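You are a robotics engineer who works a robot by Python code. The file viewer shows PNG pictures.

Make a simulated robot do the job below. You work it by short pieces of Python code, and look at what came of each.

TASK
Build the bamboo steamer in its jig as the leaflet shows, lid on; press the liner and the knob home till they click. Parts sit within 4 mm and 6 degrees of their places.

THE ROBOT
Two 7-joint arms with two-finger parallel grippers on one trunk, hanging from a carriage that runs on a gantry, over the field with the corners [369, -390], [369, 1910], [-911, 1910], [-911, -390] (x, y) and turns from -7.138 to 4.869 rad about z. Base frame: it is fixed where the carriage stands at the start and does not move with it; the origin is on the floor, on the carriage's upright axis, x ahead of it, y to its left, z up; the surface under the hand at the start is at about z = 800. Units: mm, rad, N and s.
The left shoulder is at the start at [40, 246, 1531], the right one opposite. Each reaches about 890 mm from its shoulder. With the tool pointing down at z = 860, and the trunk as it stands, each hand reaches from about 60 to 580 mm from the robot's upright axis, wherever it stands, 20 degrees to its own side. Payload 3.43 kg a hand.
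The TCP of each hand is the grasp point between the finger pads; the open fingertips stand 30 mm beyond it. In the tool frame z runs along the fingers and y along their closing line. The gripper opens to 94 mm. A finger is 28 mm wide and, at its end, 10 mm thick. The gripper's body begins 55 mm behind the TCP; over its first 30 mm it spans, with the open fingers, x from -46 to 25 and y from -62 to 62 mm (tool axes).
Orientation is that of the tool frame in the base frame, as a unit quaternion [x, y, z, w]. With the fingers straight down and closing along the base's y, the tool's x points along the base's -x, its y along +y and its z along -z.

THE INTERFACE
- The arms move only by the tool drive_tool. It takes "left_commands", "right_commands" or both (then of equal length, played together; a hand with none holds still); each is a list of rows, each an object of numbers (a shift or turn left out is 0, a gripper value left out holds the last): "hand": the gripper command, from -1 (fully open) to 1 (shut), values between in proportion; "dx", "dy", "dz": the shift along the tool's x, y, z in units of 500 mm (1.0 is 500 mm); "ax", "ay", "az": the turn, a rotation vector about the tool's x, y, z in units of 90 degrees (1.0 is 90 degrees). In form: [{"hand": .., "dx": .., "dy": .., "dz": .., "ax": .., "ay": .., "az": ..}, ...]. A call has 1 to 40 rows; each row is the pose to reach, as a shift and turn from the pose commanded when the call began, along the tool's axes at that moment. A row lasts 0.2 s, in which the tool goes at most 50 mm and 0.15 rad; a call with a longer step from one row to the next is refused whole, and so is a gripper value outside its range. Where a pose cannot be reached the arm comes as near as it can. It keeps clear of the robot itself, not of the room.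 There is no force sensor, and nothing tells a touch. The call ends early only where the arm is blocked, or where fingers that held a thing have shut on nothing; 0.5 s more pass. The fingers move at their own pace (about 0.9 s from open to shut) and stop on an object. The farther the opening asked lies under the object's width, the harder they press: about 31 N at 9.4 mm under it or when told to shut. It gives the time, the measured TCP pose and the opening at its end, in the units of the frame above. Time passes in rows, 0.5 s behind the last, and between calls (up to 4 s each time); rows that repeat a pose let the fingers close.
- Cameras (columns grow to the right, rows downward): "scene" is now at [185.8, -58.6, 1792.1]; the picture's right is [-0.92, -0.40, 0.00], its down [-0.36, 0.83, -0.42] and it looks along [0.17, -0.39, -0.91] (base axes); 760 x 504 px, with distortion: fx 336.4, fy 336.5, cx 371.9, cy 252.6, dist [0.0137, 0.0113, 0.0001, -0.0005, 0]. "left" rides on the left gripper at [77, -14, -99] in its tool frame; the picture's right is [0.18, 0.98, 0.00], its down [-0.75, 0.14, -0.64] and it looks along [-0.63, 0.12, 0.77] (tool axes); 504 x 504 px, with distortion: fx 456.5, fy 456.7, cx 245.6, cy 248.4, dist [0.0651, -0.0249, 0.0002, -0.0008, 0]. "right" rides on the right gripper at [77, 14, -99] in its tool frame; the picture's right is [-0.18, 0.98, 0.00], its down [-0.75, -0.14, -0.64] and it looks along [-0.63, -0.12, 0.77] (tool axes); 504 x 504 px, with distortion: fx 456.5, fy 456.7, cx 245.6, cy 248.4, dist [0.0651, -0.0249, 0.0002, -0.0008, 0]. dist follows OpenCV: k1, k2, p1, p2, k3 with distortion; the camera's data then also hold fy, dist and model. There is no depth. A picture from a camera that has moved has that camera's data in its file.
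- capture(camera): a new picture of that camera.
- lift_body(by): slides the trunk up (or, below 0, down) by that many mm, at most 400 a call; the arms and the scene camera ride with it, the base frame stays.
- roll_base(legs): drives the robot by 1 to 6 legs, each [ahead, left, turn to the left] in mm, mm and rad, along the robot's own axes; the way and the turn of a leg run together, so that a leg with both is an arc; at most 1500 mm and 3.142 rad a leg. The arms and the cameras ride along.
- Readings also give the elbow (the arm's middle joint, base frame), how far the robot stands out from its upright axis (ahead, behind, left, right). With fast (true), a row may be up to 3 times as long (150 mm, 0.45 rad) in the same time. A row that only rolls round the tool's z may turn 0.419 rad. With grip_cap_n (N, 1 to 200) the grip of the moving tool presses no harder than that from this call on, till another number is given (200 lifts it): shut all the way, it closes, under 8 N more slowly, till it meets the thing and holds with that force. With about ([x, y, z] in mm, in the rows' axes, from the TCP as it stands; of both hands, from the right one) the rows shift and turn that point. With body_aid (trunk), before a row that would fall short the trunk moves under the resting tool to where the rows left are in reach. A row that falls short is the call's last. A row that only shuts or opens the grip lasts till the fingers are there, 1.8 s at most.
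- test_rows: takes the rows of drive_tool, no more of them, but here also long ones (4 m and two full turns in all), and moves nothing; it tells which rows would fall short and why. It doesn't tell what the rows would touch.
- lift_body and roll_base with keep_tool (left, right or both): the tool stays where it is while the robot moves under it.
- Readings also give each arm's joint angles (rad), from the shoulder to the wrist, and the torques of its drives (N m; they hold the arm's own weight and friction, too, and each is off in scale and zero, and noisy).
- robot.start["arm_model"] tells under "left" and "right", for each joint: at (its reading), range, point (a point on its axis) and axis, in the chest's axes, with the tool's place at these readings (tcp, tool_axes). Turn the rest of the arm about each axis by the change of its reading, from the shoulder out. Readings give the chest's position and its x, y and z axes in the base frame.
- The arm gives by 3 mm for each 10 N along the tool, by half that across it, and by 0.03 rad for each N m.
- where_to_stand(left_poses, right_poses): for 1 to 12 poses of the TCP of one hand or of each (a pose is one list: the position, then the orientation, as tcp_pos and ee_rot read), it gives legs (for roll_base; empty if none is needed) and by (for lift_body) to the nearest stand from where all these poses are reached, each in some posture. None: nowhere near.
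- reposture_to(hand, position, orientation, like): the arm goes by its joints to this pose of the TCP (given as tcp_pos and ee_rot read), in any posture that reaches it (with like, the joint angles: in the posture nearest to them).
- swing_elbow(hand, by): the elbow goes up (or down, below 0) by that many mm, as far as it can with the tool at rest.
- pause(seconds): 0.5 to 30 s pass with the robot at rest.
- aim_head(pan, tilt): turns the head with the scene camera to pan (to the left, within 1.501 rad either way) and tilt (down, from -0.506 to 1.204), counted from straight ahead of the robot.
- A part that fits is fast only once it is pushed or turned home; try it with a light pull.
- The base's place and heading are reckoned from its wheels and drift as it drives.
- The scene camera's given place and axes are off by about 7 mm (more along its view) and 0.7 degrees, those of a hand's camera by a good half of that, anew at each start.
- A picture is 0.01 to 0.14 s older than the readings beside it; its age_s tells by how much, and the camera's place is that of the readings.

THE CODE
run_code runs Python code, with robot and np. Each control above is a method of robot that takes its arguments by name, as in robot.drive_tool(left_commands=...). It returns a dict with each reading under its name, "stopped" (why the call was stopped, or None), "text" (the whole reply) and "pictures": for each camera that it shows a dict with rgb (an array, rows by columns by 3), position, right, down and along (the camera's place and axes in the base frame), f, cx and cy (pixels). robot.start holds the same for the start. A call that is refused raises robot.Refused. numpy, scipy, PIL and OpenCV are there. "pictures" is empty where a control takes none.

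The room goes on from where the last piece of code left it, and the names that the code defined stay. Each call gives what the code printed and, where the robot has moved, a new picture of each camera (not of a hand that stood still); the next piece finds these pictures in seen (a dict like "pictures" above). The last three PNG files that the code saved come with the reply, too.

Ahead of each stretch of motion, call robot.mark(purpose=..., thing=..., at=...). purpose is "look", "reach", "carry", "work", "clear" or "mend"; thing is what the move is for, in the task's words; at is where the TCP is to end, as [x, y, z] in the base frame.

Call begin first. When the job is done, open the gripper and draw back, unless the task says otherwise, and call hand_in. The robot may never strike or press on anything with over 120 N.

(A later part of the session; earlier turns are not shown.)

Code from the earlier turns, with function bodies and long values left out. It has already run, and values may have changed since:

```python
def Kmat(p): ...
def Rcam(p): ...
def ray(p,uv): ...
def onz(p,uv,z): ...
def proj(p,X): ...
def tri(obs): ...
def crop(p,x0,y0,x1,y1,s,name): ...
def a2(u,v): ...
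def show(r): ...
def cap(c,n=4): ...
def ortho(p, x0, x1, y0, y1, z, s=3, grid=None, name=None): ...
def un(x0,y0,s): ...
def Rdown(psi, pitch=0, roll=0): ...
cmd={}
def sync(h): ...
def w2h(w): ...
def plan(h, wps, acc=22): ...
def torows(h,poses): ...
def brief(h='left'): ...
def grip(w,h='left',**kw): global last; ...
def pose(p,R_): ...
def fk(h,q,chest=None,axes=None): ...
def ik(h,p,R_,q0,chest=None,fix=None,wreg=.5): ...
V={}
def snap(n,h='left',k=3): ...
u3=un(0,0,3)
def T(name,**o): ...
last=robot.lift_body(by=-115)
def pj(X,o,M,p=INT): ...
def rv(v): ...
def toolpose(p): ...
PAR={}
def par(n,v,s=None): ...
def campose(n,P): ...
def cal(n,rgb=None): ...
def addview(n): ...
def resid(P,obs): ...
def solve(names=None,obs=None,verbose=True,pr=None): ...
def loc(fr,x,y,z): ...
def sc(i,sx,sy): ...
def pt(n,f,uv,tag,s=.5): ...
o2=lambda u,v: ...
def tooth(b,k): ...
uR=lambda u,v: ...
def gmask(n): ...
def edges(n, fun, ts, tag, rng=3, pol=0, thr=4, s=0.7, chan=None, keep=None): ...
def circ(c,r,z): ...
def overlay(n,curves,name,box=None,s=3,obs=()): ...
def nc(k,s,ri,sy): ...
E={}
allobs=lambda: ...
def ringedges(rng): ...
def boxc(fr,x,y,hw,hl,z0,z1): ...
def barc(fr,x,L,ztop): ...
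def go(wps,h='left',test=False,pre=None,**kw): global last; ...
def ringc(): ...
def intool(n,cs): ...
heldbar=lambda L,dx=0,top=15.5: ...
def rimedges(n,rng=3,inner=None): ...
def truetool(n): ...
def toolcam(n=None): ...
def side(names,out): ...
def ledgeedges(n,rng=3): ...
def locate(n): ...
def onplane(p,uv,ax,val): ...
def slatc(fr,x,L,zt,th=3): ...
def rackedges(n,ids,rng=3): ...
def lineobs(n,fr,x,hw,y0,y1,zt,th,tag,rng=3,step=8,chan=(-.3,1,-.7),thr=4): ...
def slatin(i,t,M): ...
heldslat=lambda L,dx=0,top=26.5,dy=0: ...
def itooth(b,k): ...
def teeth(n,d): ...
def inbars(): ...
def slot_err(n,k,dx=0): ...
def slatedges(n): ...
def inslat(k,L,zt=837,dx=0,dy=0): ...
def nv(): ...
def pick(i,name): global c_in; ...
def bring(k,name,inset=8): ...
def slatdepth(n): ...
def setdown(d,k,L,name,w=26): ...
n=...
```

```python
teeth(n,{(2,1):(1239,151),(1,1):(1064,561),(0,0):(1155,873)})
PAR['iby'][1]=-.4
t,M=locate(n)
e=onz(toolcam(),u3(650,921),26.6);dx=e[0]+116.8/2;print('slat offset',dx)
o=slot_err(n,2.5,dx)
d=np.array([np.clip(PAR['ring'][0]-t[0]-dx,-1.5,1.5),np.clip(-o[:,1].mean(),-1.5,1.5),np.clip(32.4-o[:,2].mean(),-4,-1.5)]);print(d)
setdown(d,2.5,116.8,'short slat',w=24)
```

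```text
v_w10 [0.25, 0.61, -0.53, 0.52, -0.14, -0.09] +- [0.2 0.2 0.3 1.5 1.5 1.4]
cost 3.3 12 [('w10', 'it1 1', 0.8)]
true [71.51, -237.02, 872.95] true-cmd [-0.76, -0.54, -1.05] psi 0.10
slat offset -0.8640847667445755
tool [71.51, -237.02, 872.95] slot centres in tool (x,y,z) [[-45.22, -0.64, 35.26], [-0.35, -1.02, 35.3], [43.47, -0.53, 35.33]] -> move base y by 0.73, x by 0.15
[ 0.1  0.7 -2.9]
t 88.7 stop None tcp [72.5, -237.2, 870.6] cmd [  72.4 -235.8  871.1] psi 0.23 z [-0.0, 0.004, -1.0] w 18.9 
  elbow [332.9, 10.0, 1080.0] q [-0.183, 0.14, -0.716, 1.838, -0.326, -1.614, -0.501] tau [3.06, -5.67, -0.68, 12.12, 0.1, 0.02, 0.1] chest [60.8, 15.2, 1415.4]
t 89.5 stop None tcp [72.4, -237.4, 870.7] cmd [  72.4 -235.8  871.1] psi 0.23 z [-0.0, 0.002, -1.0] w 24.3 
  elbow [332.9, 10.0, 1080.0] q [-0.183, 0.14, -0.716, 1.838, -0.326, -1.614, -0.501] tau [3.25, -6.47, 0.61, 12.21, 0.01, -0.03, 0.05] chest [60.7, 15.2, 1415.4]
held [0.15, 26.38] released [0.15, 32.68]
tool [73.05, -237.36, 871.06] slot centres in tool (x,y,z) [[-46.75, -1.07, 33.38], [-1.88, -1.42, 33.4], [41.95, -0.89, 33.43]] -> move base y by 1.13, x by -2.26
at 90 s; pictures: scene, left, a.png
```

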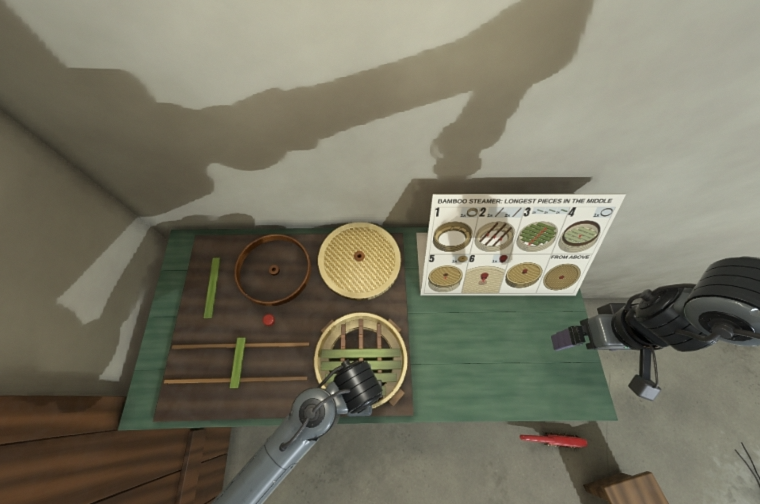

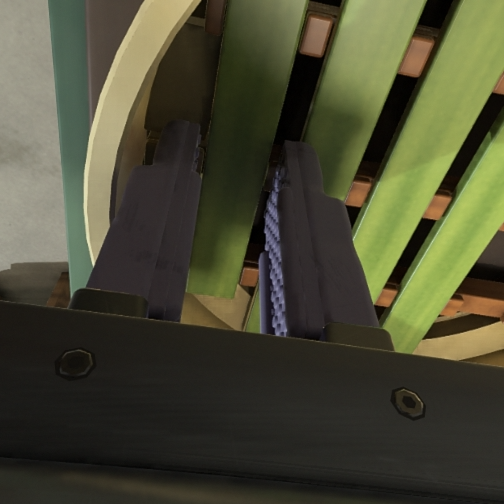

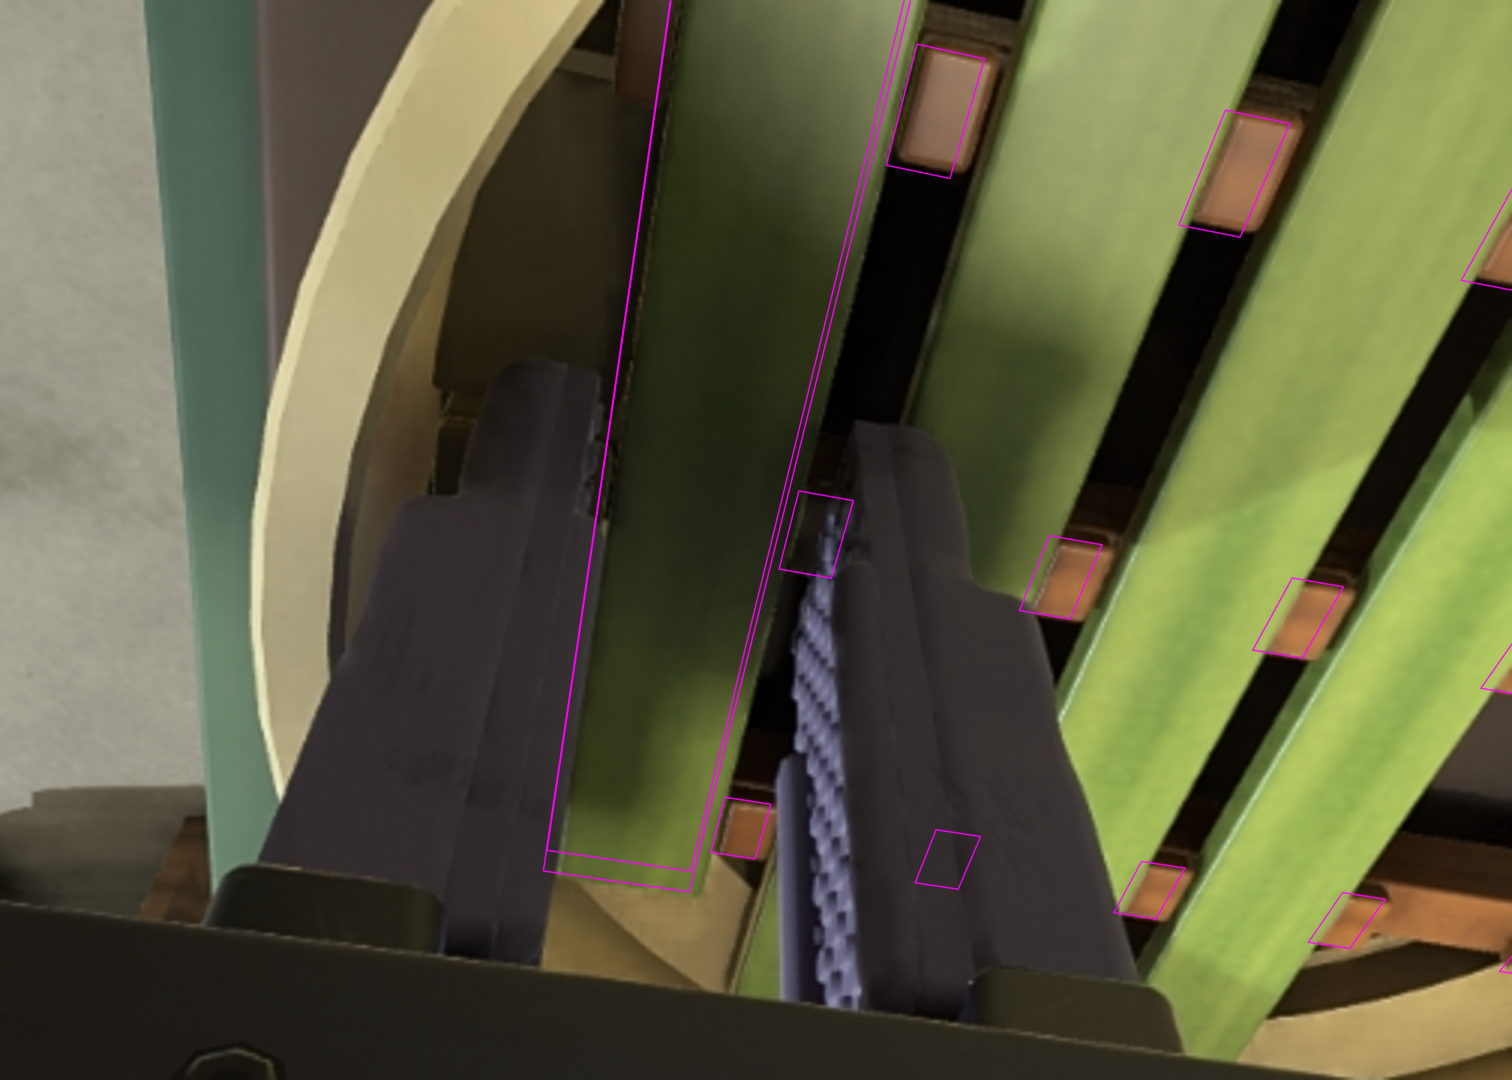

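```python
c=sc(5,0,0)(PAR)[0];p=cmd['left'][0];print(c,PAR['slat6'])
robot.mark(purpose="reach",thing="second medium slat",at=[float(c[0]),float(c[1]),841])
W=[dict(p=[p[0],p[1]-1,924],v=30,r=14),dict(p=[c[0],c[1],912],R=Rdown(90+PAR['slat6'][2]),w=34,r=25),dict(p=[c[0],c[1],849],v=20)]
go(W+[dict(p=[c[0],c[1],840])],test=True)
go(W)
n=nv()
def s6edges(n,rng):
    E[n+'s6a'],E[n+'s6b']=lineobs(n,lambda P:P['slat6'],lambda P:0,lambda P:P['sw'][0]/2,-80,80,lambda P:P['sz'][1],None,'s6',rng,chan=(0,1,0))
    E[n+'s6e']=edges(n,lambda P,t:loc(P['slat6'],t,-P['sL'][1]/2,P['sz'][1]),np.arange(-6,7,2),'end',rng,-1,chan=(0,1,0))
s6edges(n,6);solve(['slat6','sz','v_'+n],allobs(),verbose=False);s6edges(n,2);solve(['slat6','sz','v_'+n],allobs());t,M=truetool(n);c_in=slatin(5,t,M)
overlay(n,slatc(PAR['slat6'],0,168.3,PAR['sz'][1],4),'a.png',obs=E.values())
S=cap('scene',3);crop(S,305,305,420,420,7,'b.png')
```

```text
[ 472.1 -505.1  813.3] [ 472.1 -505.1    2.6]
19 every row is in reach
t 93.5 stop None tcp [473.2, -506.0, 847.6] cmd [ 472.1 -505.1  849. ] psi 92.59 z [-0.002, 0.007, -1.0] w 34.1 
  elbow [352.2, -174.2, 1110.7] q [0.356, 0.11, 0.326, 1.082, 0.11, -1.457, -0.394] tau [11.54, 6.12, -0.09, 12.97, 0.14, -0.09, 0.07] chest [60.7, 15.2, 1415.4]
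slat6 [471.49, -504.51, 2.19] +- [0.3 0.5 0.1]
sz [823.58, 814.12] +- [0.  0.5]
v_w13 [-0.15, -0.01, -0.24, -0.03, 0.07, 0.3] +- [0.2 0.4 0.4 1.5 1.5 1.4]
cost 129.5 973 [('d', 'b7 n', 0.8), ('e', 'b7 n', 0.9), ('tool', 'fing', 0.7), ('tool', 'fing', 0.9), ('b', 'n1 1 2', 0.8), ('g', 'n', 0.8), ('g', 'n', 1.1), ('h', 'n', 1.6), ('h', 'n', 1.7), ('o', 'it1 1', 1.2), ('o', 'it1 0', 0.9), ('o', 'it1 -1', 0.8), ('s', 'it1 2', 0.9), ('s', 'it1 1', 0.7), ('s', 'it1 -2', 0.8), ('k', 'it1 1', 1.1), ('k', 'it1 0', 0.7), ('t', 'it1 1', 1.1), ('t', 'it1 -2', 0.8), ('u', 'it1 1', 1.0), ('u', 'it1 -2', 1.0), ('w10', 'it1 1', 0.8), ('o', 'ledge', 0.9), ('r2', 's0', 1.2)]
slat top centre in tool [1.31, -1.42, 33.36]
at 94 s; pictures: scene, left, a.png, b.png
```

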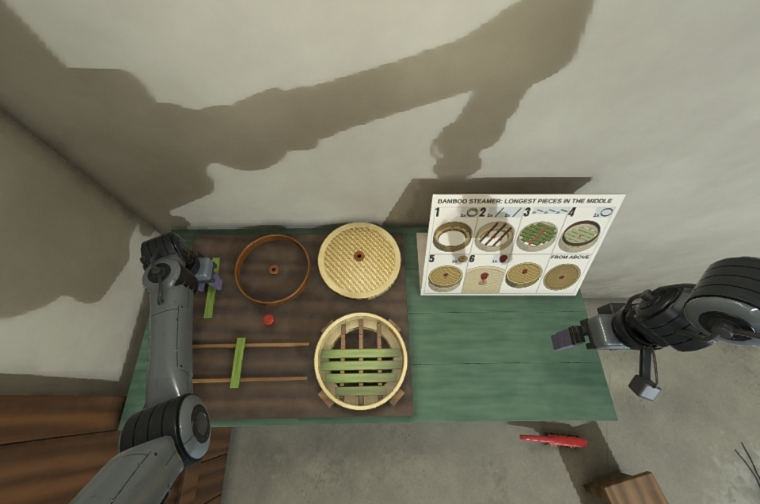

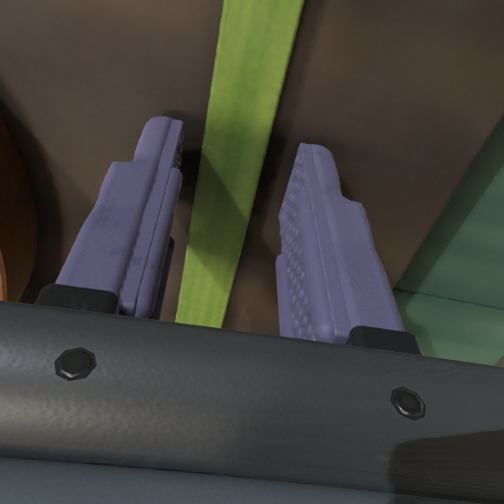

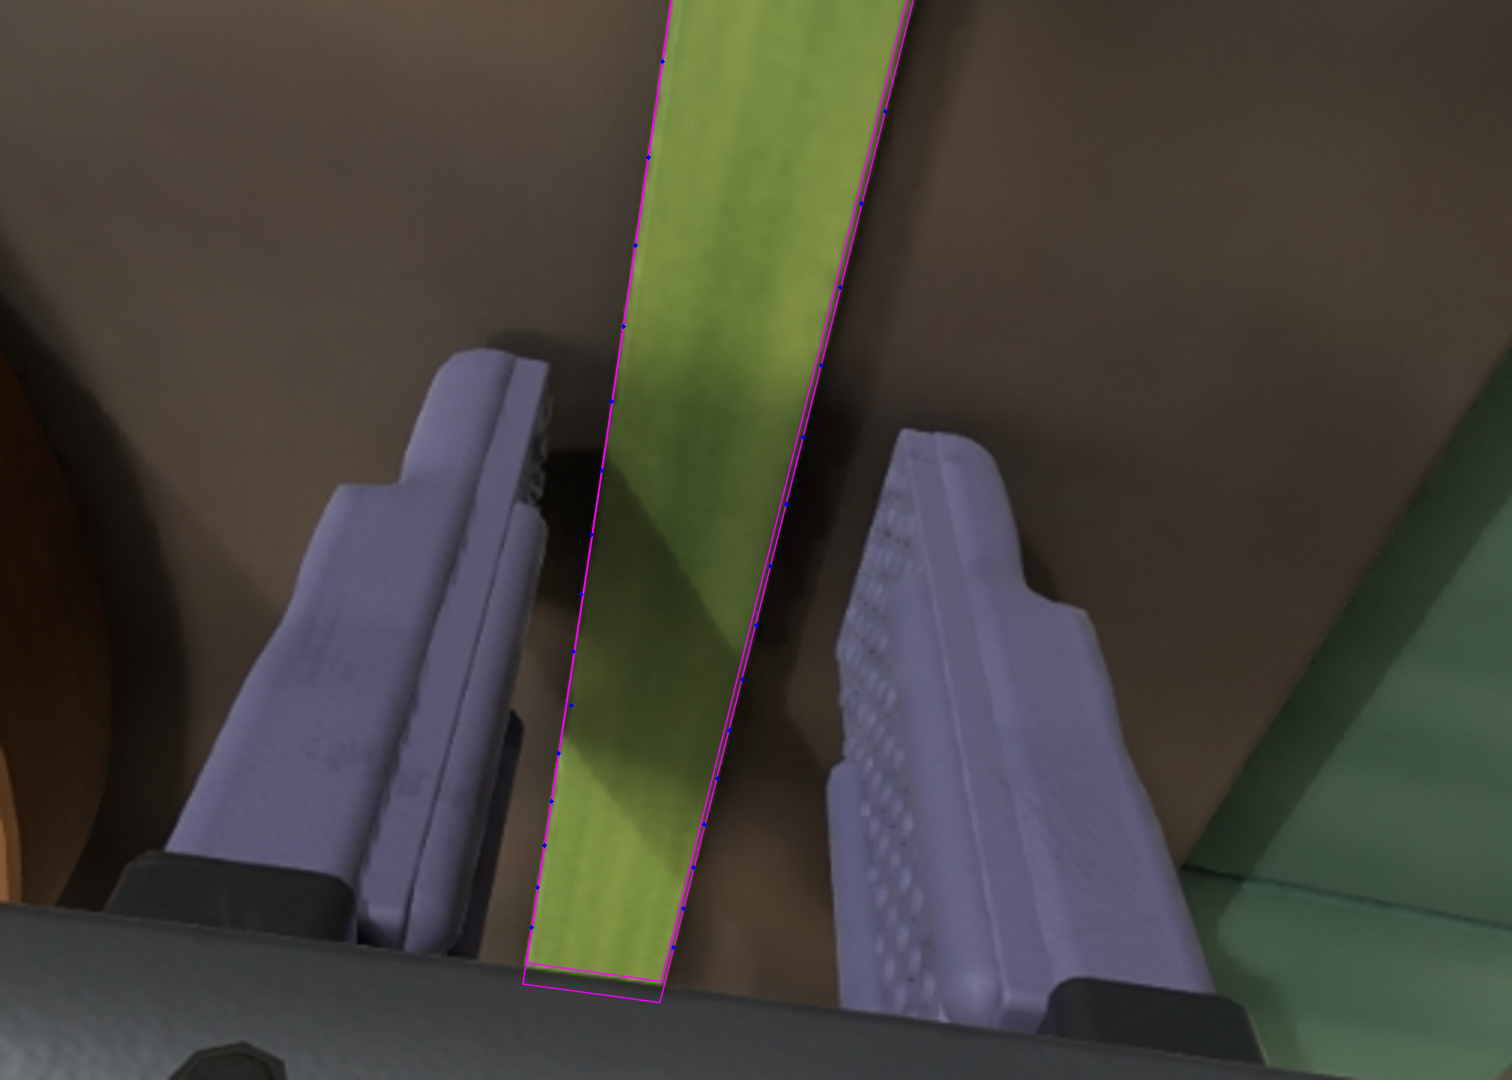

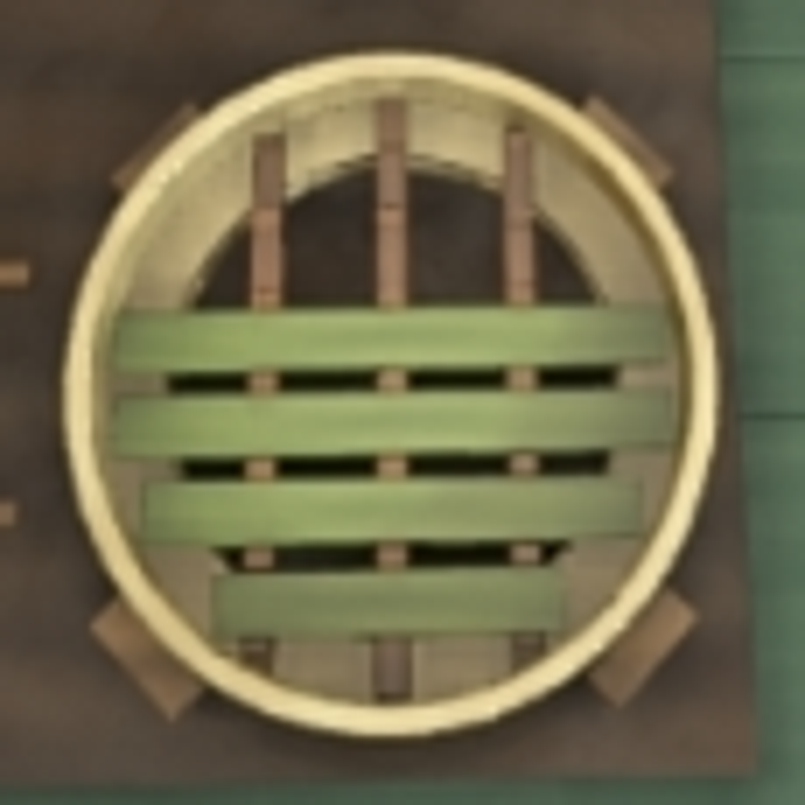

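```python
go([dict(p=cmd['left'][0]+[-1.4,1.2,-5.9],R=Rdown(92.2),v=5)])
n=nv();s6edges(n,4);t,M=locate(n);c_in=slatin(5,t,M);print(slatdepth(n))
if c_in[2]<28.6:
    grip(0);n=nv();print(slatdepth(n))
    if 18<last['left_width']<21 and slatdepth(n)[1]<29:
        n=bring(-1.5,'second medium slat');print(slatdepth(n))
```

```text
t 94.3 stop None tcp [469.9, -503.2, 843.3] cmd [ 470.7 -503.9  843.1] psi 92.27 z [-0.001, 0.004, -1.0] w 34.1 
  elbow [352.1, -172.9, 1108.6] q [0.351, 0.108, 0.328, 1.073, 0.106, -1.445, -0.396] tau [11.95, 8.19, -0.31, 13.14, 0.05, -0.02, 0.08] chest [60.7, 15.2, 1415.4]
v_w14 [1.11, 0.04, -0.25, -0.01, -0.32, 1.48] +- [0.1 0.4 0.4 1.5 1.5 1.1]
cost 5.6 27 []
true [471.51, -502.88, 842.52] true-cmd [0.8, 1.05, -0.58] psi 92.30
slat top centre in tool [-1.71, -0.06, 28.4]
[-0.18, 28.15]
t 95.7 stop None tcp [469.9, -503.5, 843.4] cmd [ 470.7 -503.9  843.1] psi 92.03 z [-0.001, 0.004, -1.0] w 19.4 
  elbow [345.2, -171.1, 1113.0] q [0.351, 0.108, 0.326, 1.073, 0.105, -1.445, -0.398] tau [11.78, 6.75, -0.14, 12.59, 0.13, 0.04, 0.12] chest [60.7, 15.2, 1415.4]
[-0.02, 28.08]
t 99.9 stop None tcp [71.8, -347.7, 874.3] cmd [  72.5 -348.5  874. ] psi -0.11 z [-0.004, 0.002, -1.0] w 19.4 
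  elbow [279.2, -53.3, 1077.5] q [0.0, -0.024, -0.539, 1.609, -0.295, -1.627, -0.724] tau [6.34, -7.68, -0.02, 13.53, 0.16, 0.14, 0.03] chest [60.6, 15.2, 1415.2]
w16 [194.5 310.  218.4 295.7 211.8 285.9]
tool [72.1, -347.48, 874.09] slot centres in tool (x,y,z) [[-45.65, 0.96, 36.54], [-0.78, 0.46, 36.44], [43.05, 0.85, 36.33]] -> move base y by -0.76, x by 0.41
[-0.17, 28.23]
at 100 s; pictures: scene, left, a.png
```

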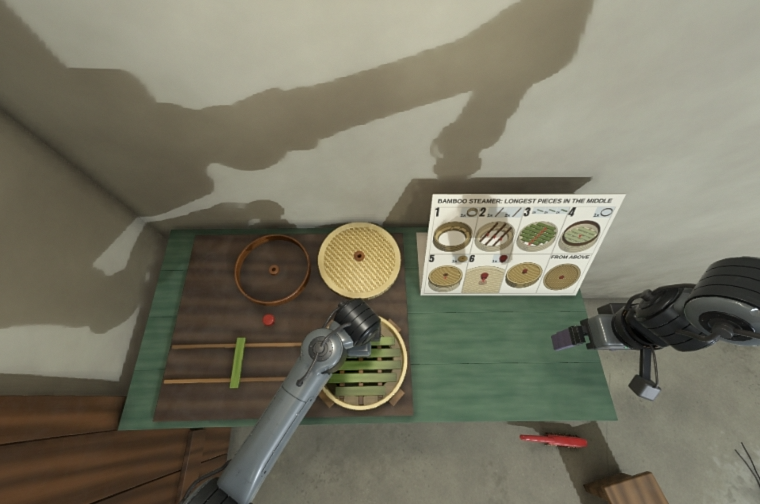

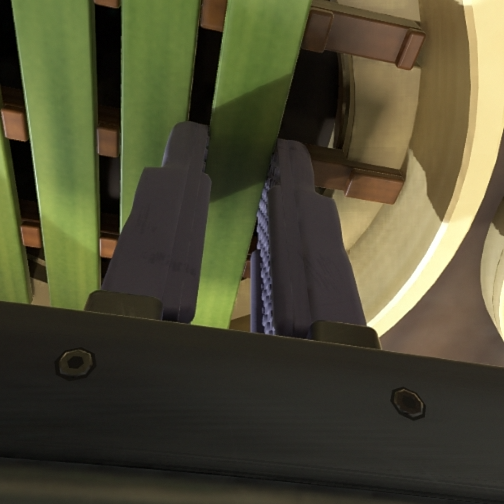

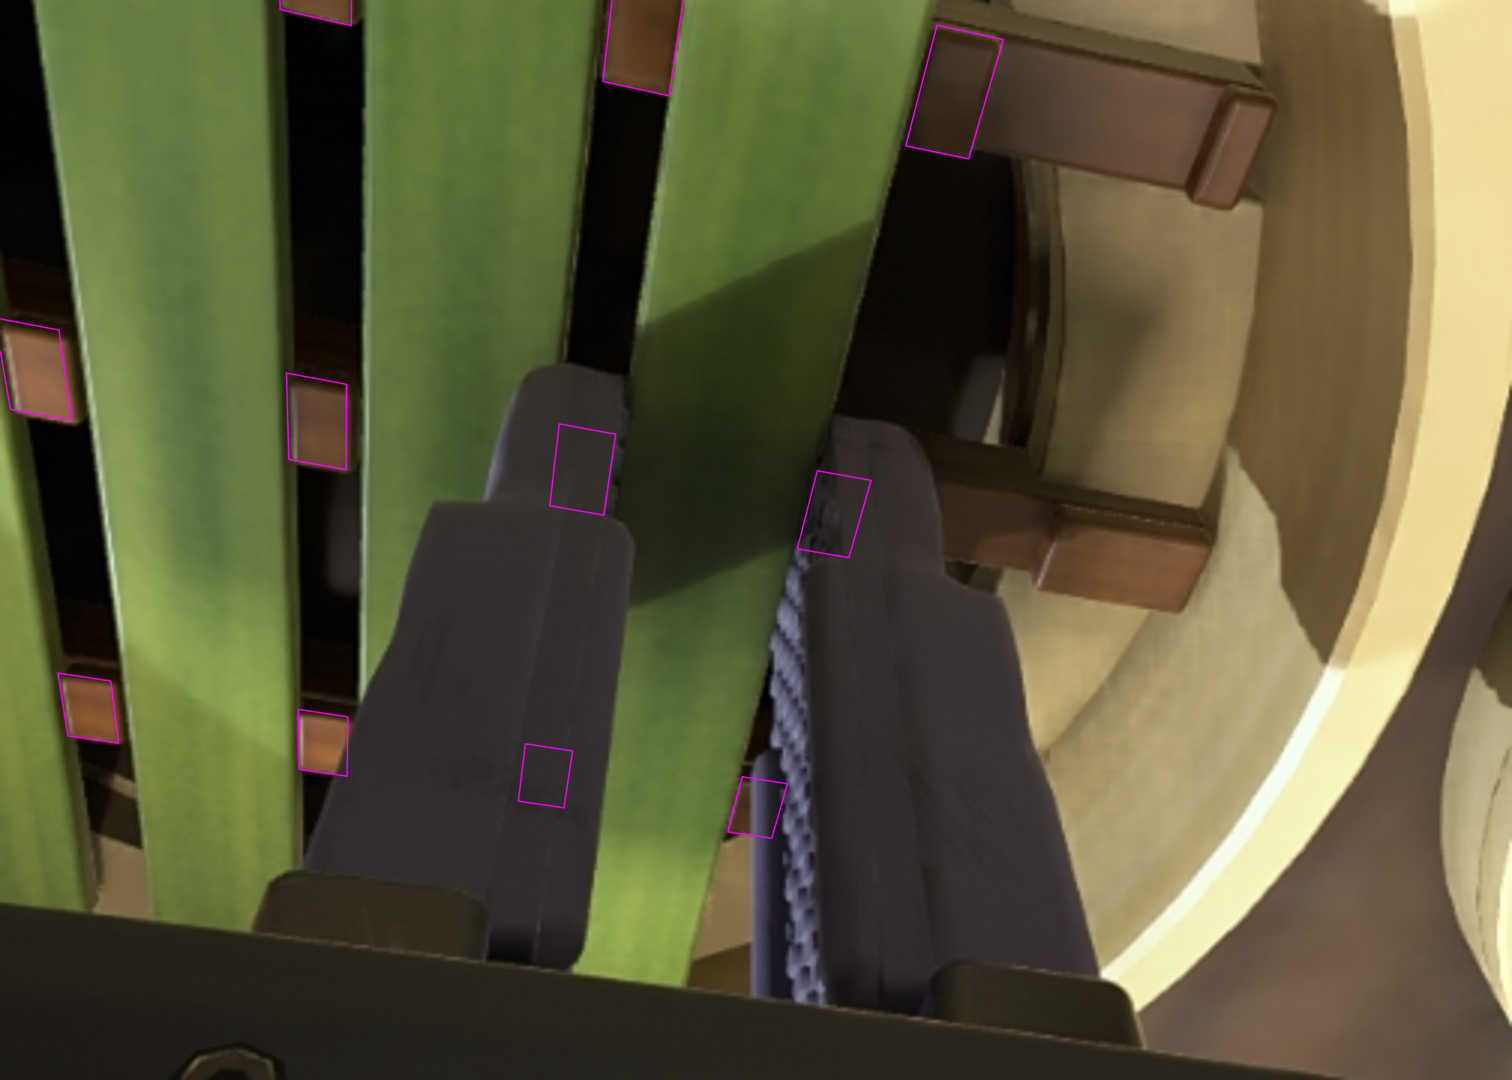

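```python
setdown(np.array([.1,-.8,-3.8]),-1.5,168.3,'second medium slat',w=25)
```

```text
t 100.4 stop None tcp [71.5, -348.6, 871.5] cmd [  72.6 -349.3  870.2] psi 0.00 z [-0.004, 0.002, -1.0] w 19.4 
  elbow [281.8, -56.2, 1077.4] q [0.003, -0.023, -0.539, 1.6, -0.293, -1.618, -0.723] tau [6.52, -6.11, 0.67, 12.02, 0.27, -0.04, 0.07] chest [60.4, 15.3, 1415.3]
t 101.2 stop None tcp [73.9, -349.6, 870.7] cmd [  72.6 -349.3  870.2] psi 0.23 z [-0.0, 0.006, -1.0] w 25.5 
  elbow [280.7, -53.3, 1078.7] q [0.003, -0.021, -0.539, 1.597, -0.293, -1.614, -0.723] tau [5.48, -9.31, 0.03, 13.29, 0.08, 0.0, 0.05] chest [60.8, 15.1, 1415.2]
held [-0.18, 28.15] released [-0.57, 32.68]
tool [74.17, -348.97, 870.82] slot centres in tool (x,y,z) [[-47.78, -0.65, 33.19], [-2.91, -1.0, 33.17], [40.91, -0.46, 33.15]] -> move base y by 0.71, x by -3.37
at 101 s; pictures: scene, left, a.png
```

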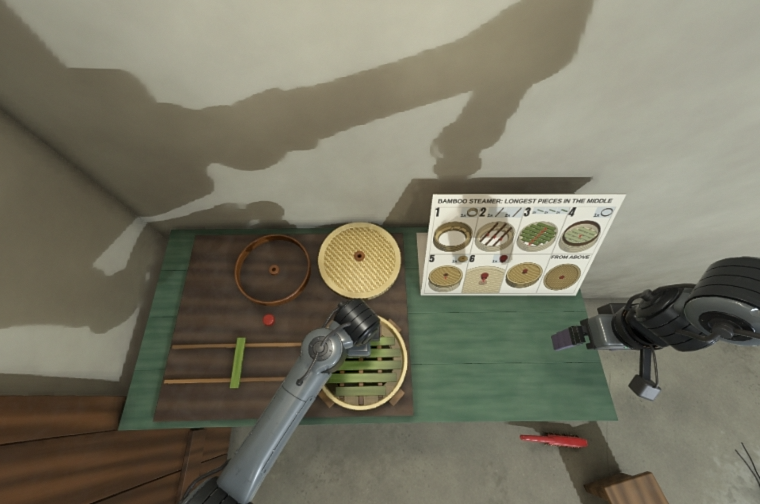

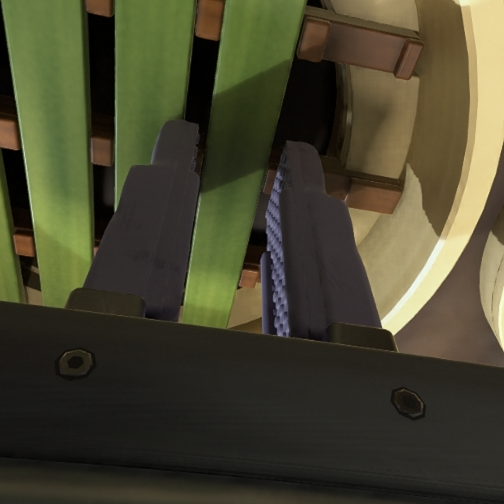

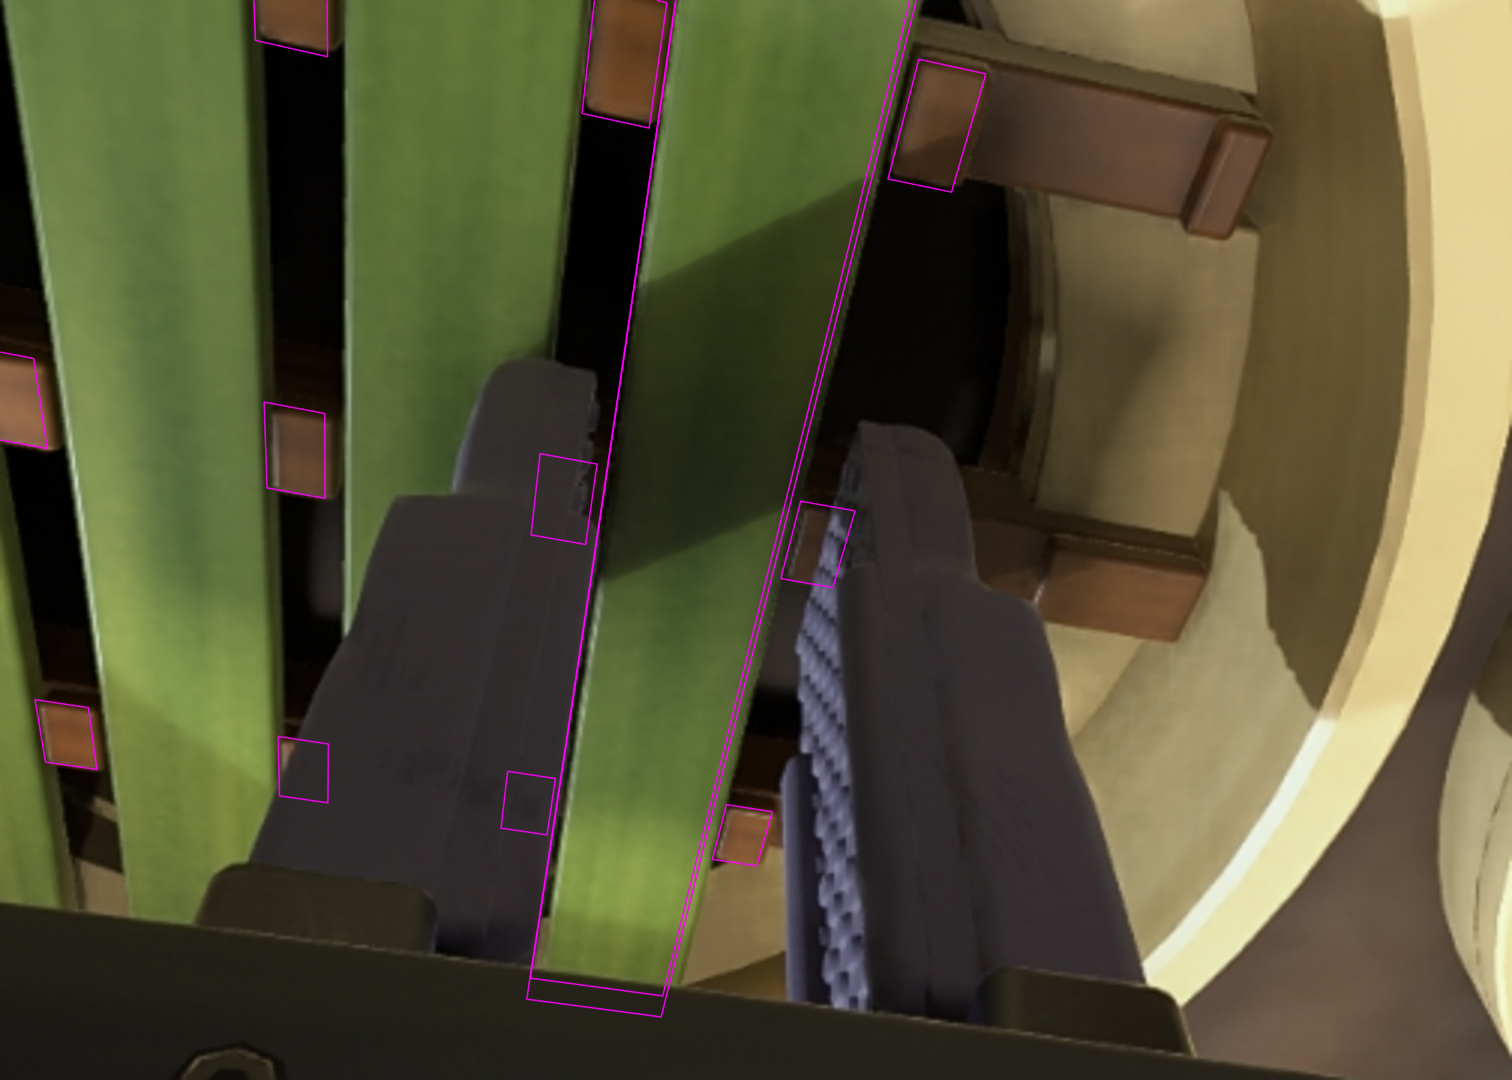

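```python
crop(V['w18'],170,220,290,335,7,'b.png');crop(V['w8'],170,220,290,335,7,'c.png');side(['b.png','c.png'],'a.png')
def widthat(n,rows):
    im=V[n]['rgb'].astype(float);g=im[...,1]-.5*im[...,0]-.5*im[...,2];tc=toolcam();o=[]
    for v in rows:
        row=g[v-1:v+2].mean(0);c=int(268-v*.19);m=np.median(row[c-12:c+12])/2;a=b=c
        while row[a-1]>m and a>c-60:a-=1
        while row[b+1]>m and b<c+60:b+=1
        a=a-(row[a]-m)/(row[a]-row[a-1]+1e-6);b=b+(row[b]-m)/(row[b]-row[b+1]+1e-6)
        P=onz(tc,[(a,v),(b,v)],30);s=19.9/(P[1,1]-P[0,1]);o.append(tc['position']+(P.mean(0)-tc['position'])*s)
    return np.array(o)
for k in('w4','w8','w18'): print(k,widthat(k,[70,100,130,220,240,295,310]).T)
```

```text
w4 [[ 31.2  22.   12.3 -21.1 -32.3 -60.2 -68.7]
 [ -0.9  -0.5  -0.3  -0.5   0.   -0.   -0. ]
 [ 31.8  33.7  34.2  32.2  34.9  33.2  32.7]]
w8 [[ 30.8  22.4  12.7 -20.3 -29.5 -59.9 -68. ]
 [  0.9   0.9   1.    0.4   0.6   0.4   0.3]
 [ 34.   33.3  33.9  31.4  31.5  33.   32.1]]
w18 [[ 29.5  22.5  12.6 -22.5 -31.  -59.6 -68.7]
 [ -0.6  -0.4  -0.1   0.1  -0.    0.3   0.4]
 [ 36.7  32.4  33.7  34.3  33.2  32.7  32.8]]
at 101 s; pictures: a.png
```

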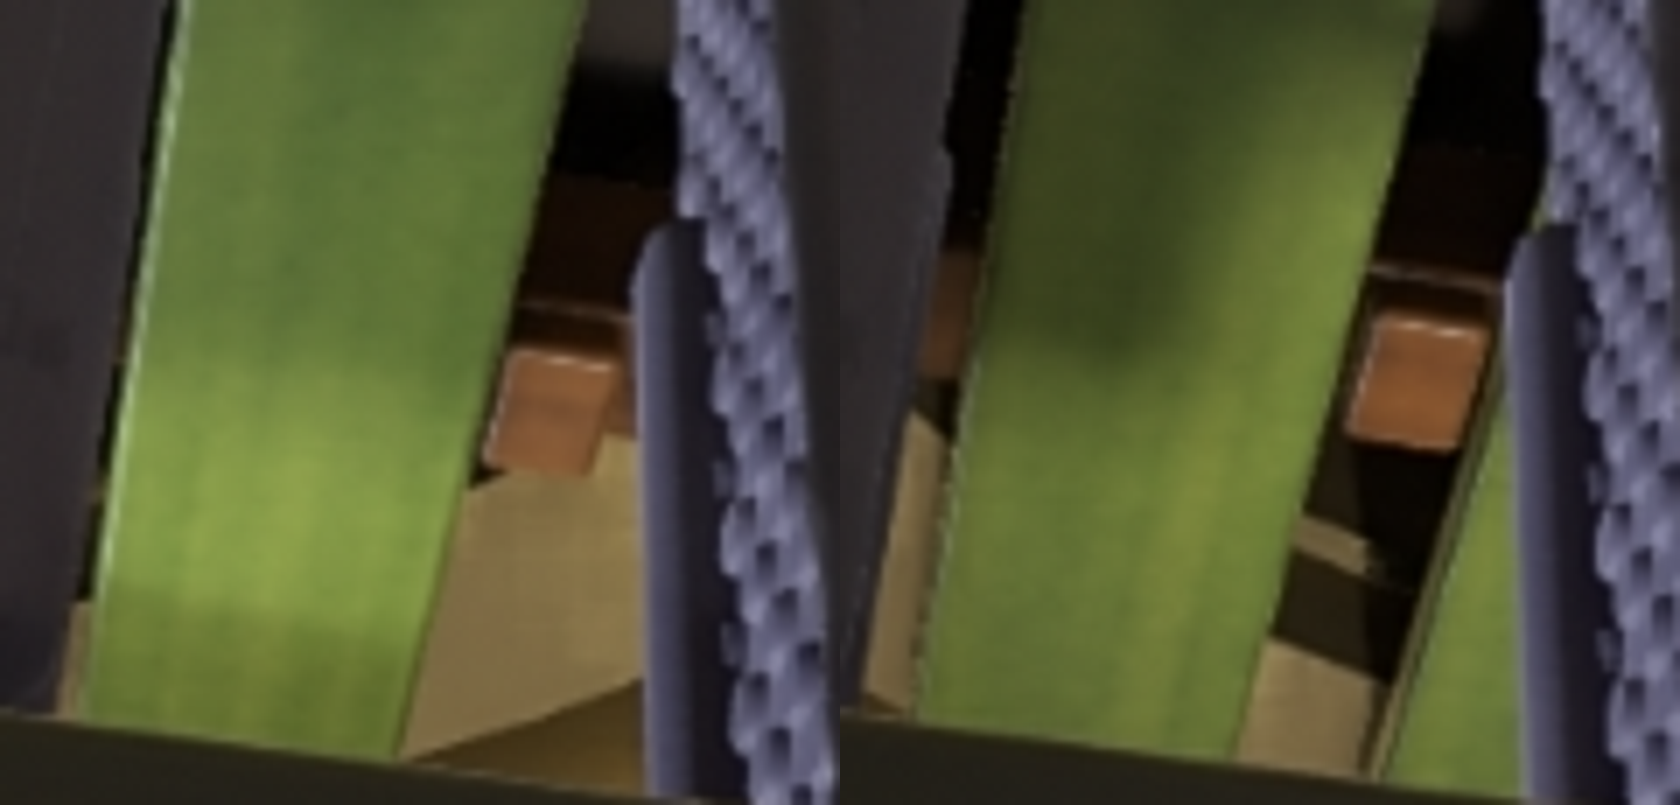

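```python
if pick(3,'second short slat'): n=bring(-2.5,'second short slat');print(slatdepth(n))
```

```text
t 105.3 stop None tcp [371.5, -307.2, 850.4] cmd [ 371.  -308.3  851.2] psi 89.92 z [-0.004, -0.001, -1.0] w 29.1 
  elbow [287.8, 42.1, 1079.9] q [-0.298, -0.075, 0.206, 1.848, 0.159, -1.541, -0.367] tau [2.51, 1.46, 0.1, 13.26, 0.08, 0.06, 0.09] chest [60.7, 15.2, 1415.2]
v_w19 [-0.17, -0.42, 0.46, -0.34, 0.05, -0.04] +- [0.1 0.3 0.3 1.5 1.5 1.1]
cost 5.7 35 []
true [371.03, -307.65, 851.07] true-cmd [0.06, 0.69, -0.12] psi 89.90
slat top centre in tool [-0.67, 0.04, 27.48]
t 106.4 stop None tcp [371.5, -307.1, 850.4] cmd [ 371.  -308.3  851.2] psi 89.92 z [-0.004, -0.001, -1.0] w 18.9 
  elbow [287.8, 42.1, 1079.9] q [-0.298, -0.077, 0.206, 1.848, 0.159, -1.541, -0.367] tau [2.92, 0.79, 0.25, 12.83, 0.08, -0.01, 0.05] chest [60.7, 15.2, 1415.2]
t 110.6 stop None tcp [72.1, -377.3, 873.6] cmd [  71.5 -376.5  874. ] psi 0.12 z [-0.004, 0.004, -1.0] w 18.9 
  elbow [271.4, -78.9, 1081.3] q [0.066, -0.059, -0.494, 1.524, -0.326, -1.613, -0.733] tau [8.01, -8.83, 0.06, 13.22, 0.15, 0.13, 0.09] chest [60.5, 15.4, 1415.3]
w20 [226.1 309.7 218.  295.2 211.5 286.3]
tool [72.19, -377.74, 874.05] slot centres in tool (x,y,z) [[-45.71, -1.36, 36.52], [-0.84, -1.78, 36.4], [42.99, -1.31, 36.27]] -> move base y by 1.48, x by -0.72
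[-0.24, 28.64]
at 111 s; pictures: scene, left, b.png, a.png
```

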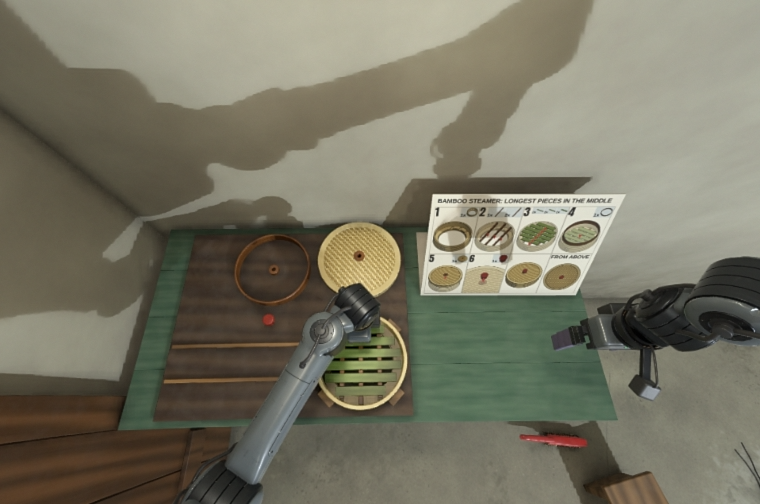

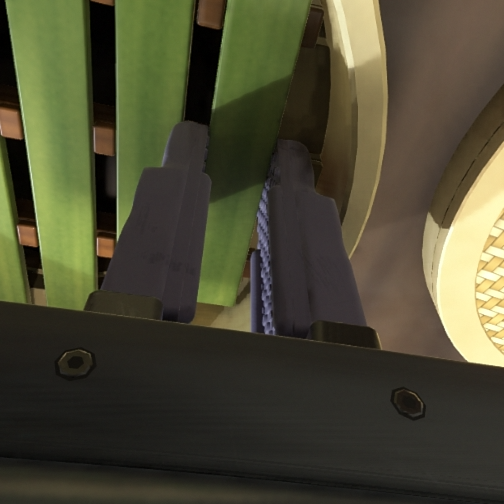

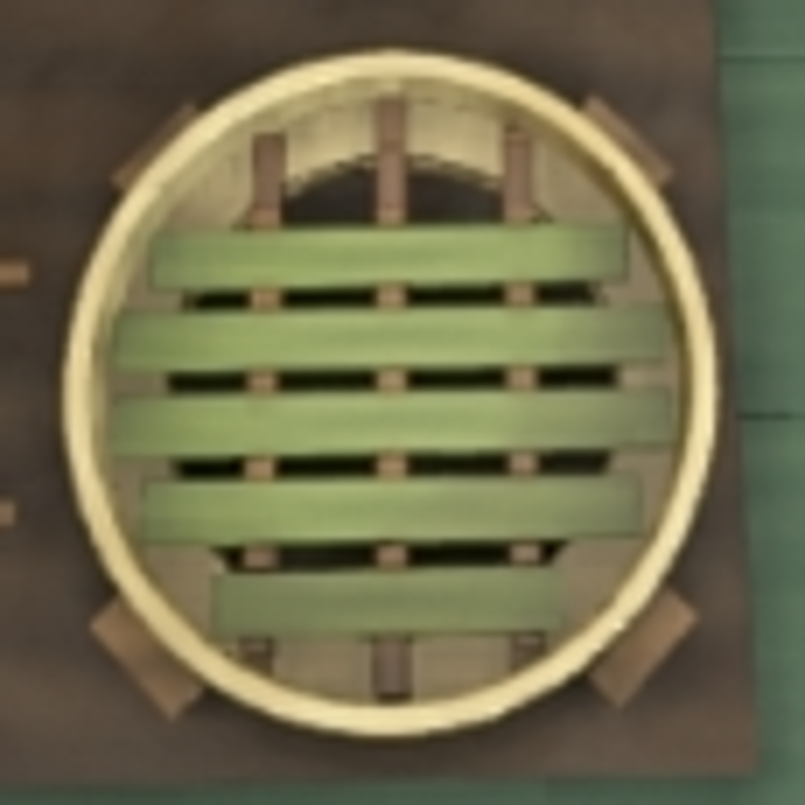

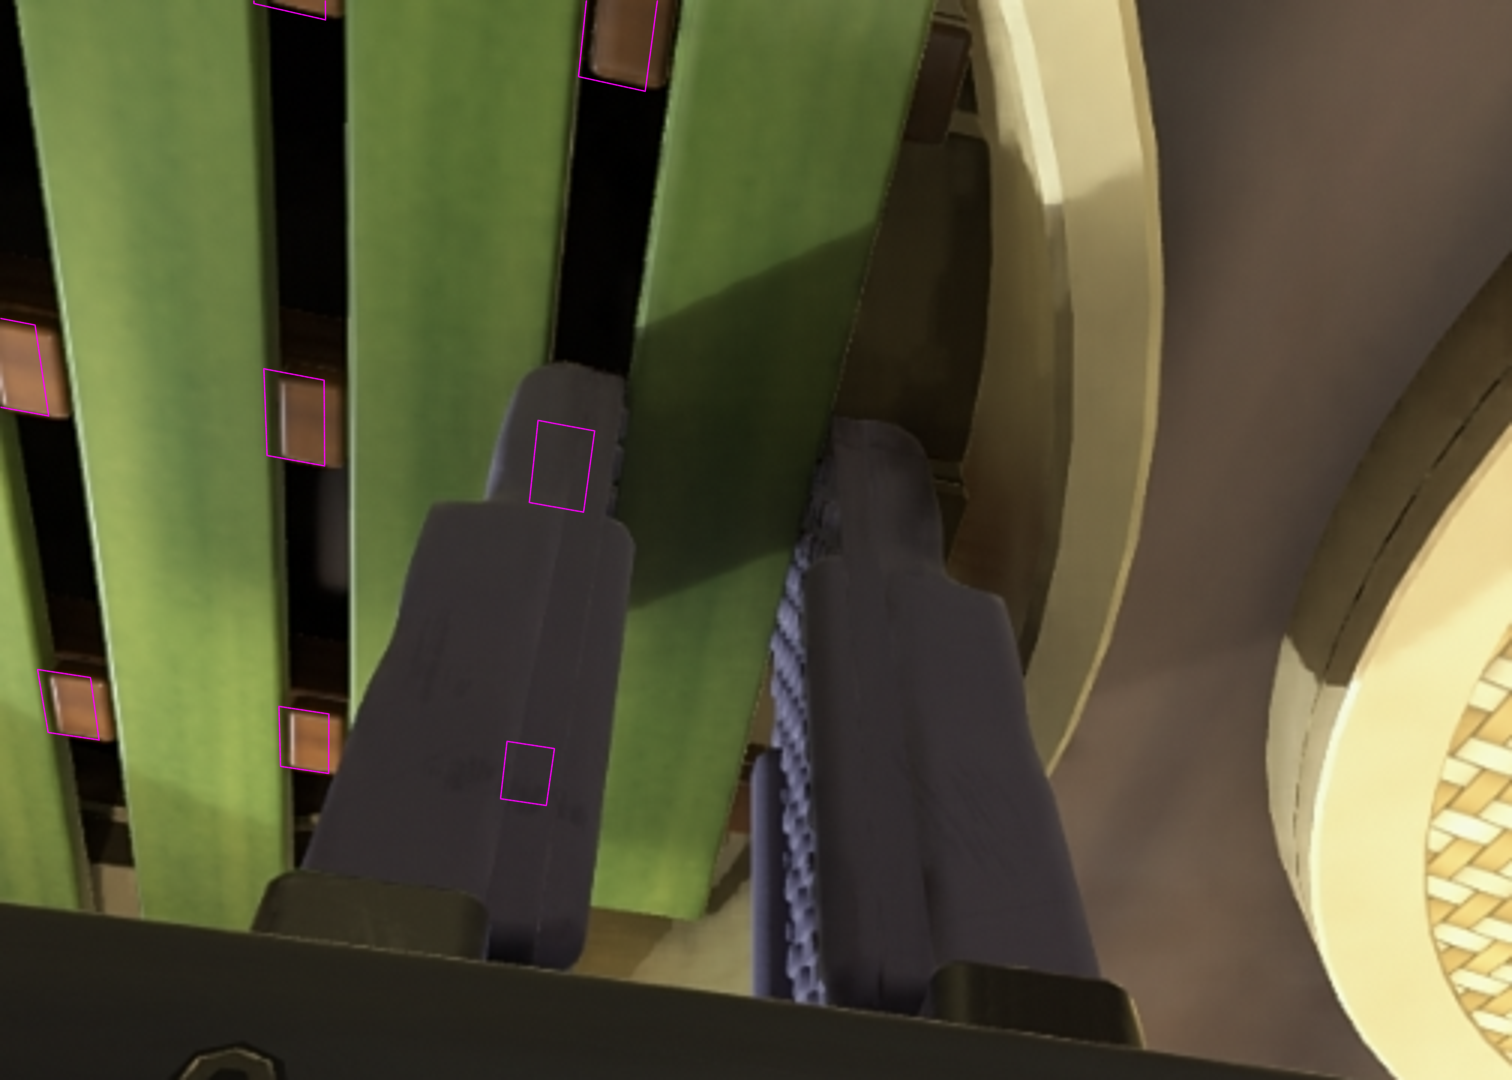

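```python
teeth(n,{(1,-1):(307,420),(0,0):(78,707),(0,-1):(312,741)})
t,M=locate(n)
e=onz(toolcam(),u3(650,914),27.8);dx=e[0]+116.8/2;print('slat offset',dx)
o=slot_err(n,-2.5,dx)
d=np.array([np.clip(PAR['ring'][0]-t[0]-dx,-1.5,1.5),np.clip(-o[:,1].mean(),-1.5,1.5),np.clip(32.4-o[:,2].mean(),-4,-1.5)]);print(d)
setdown(d,-2.5,116.8,'second short slat',w=24)
```

```text
v_w20 [0.11, 0.95, 0.15, 0.42, -0.09, -0.21] +- [0.3 0.2 0.3 1.5 1.5 1.4]
cost 3.1 12 []
true [72.3, -376.79, 874.2] true-cmd [0.84, -0.31, 0.2] psi 0.04
slat offset -0.8266387695737407
tool [72.3, -376.79, 874.2] slot centres in tool (x,y,z) [[-45.82, -0.38, 36.67], [-0.95, -0.81, 36.55], [42.87, -0.36, 36.43]] -> move base y by 0.52, x by -0.68
[-0.7  0.5 -4. ]
t 111.0 stop None tcp [71.0, -376.5, 871.1] cmd [  70.8 -376.   870. ] psi 0.00 z [-0.004, 0.002, -1.0] w 18.9 
  elbow [271.3, -76.5, 1080.0] q [0.068, -0.056, -0.501, 1.515, -0.325, -1.604, -0.73] tau [6.73, -9.08, 0.33, 11.54, 0.09, -0.12, 0.11] chest [60.9, 15.0, 1415.3]
t 111.7 stop None tcp [70.9, -376.7, 871.1] cmd [  70.8 -376.   870. ] psi 0.00 z [-0.002, 0.004, -1.0] w 24.6 
  elbow [272.7, -78.0, 1081.2] q [0.07, -0.056, -0.499, 1.513, -0.325, -1.606, -0.73] tau [6.66, -8.53, 0.83, 11.22, 0.12, 0.24, 0.07] chest [60.7, 15.1, 1415.2]
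held [-0.23, 28.33] released [-0.16, 32.67]
tool [71.17, -376.91, 871.57] slot centres in tool (x,y,z) [[-44.74, -0.47, 33.98], [0.13, -0.94, 33.91], [43.95, -0.52, 33.84]] -> move base y by 0.64, x by -0.38
at 112 s; pictures: scene, left, a.png
```

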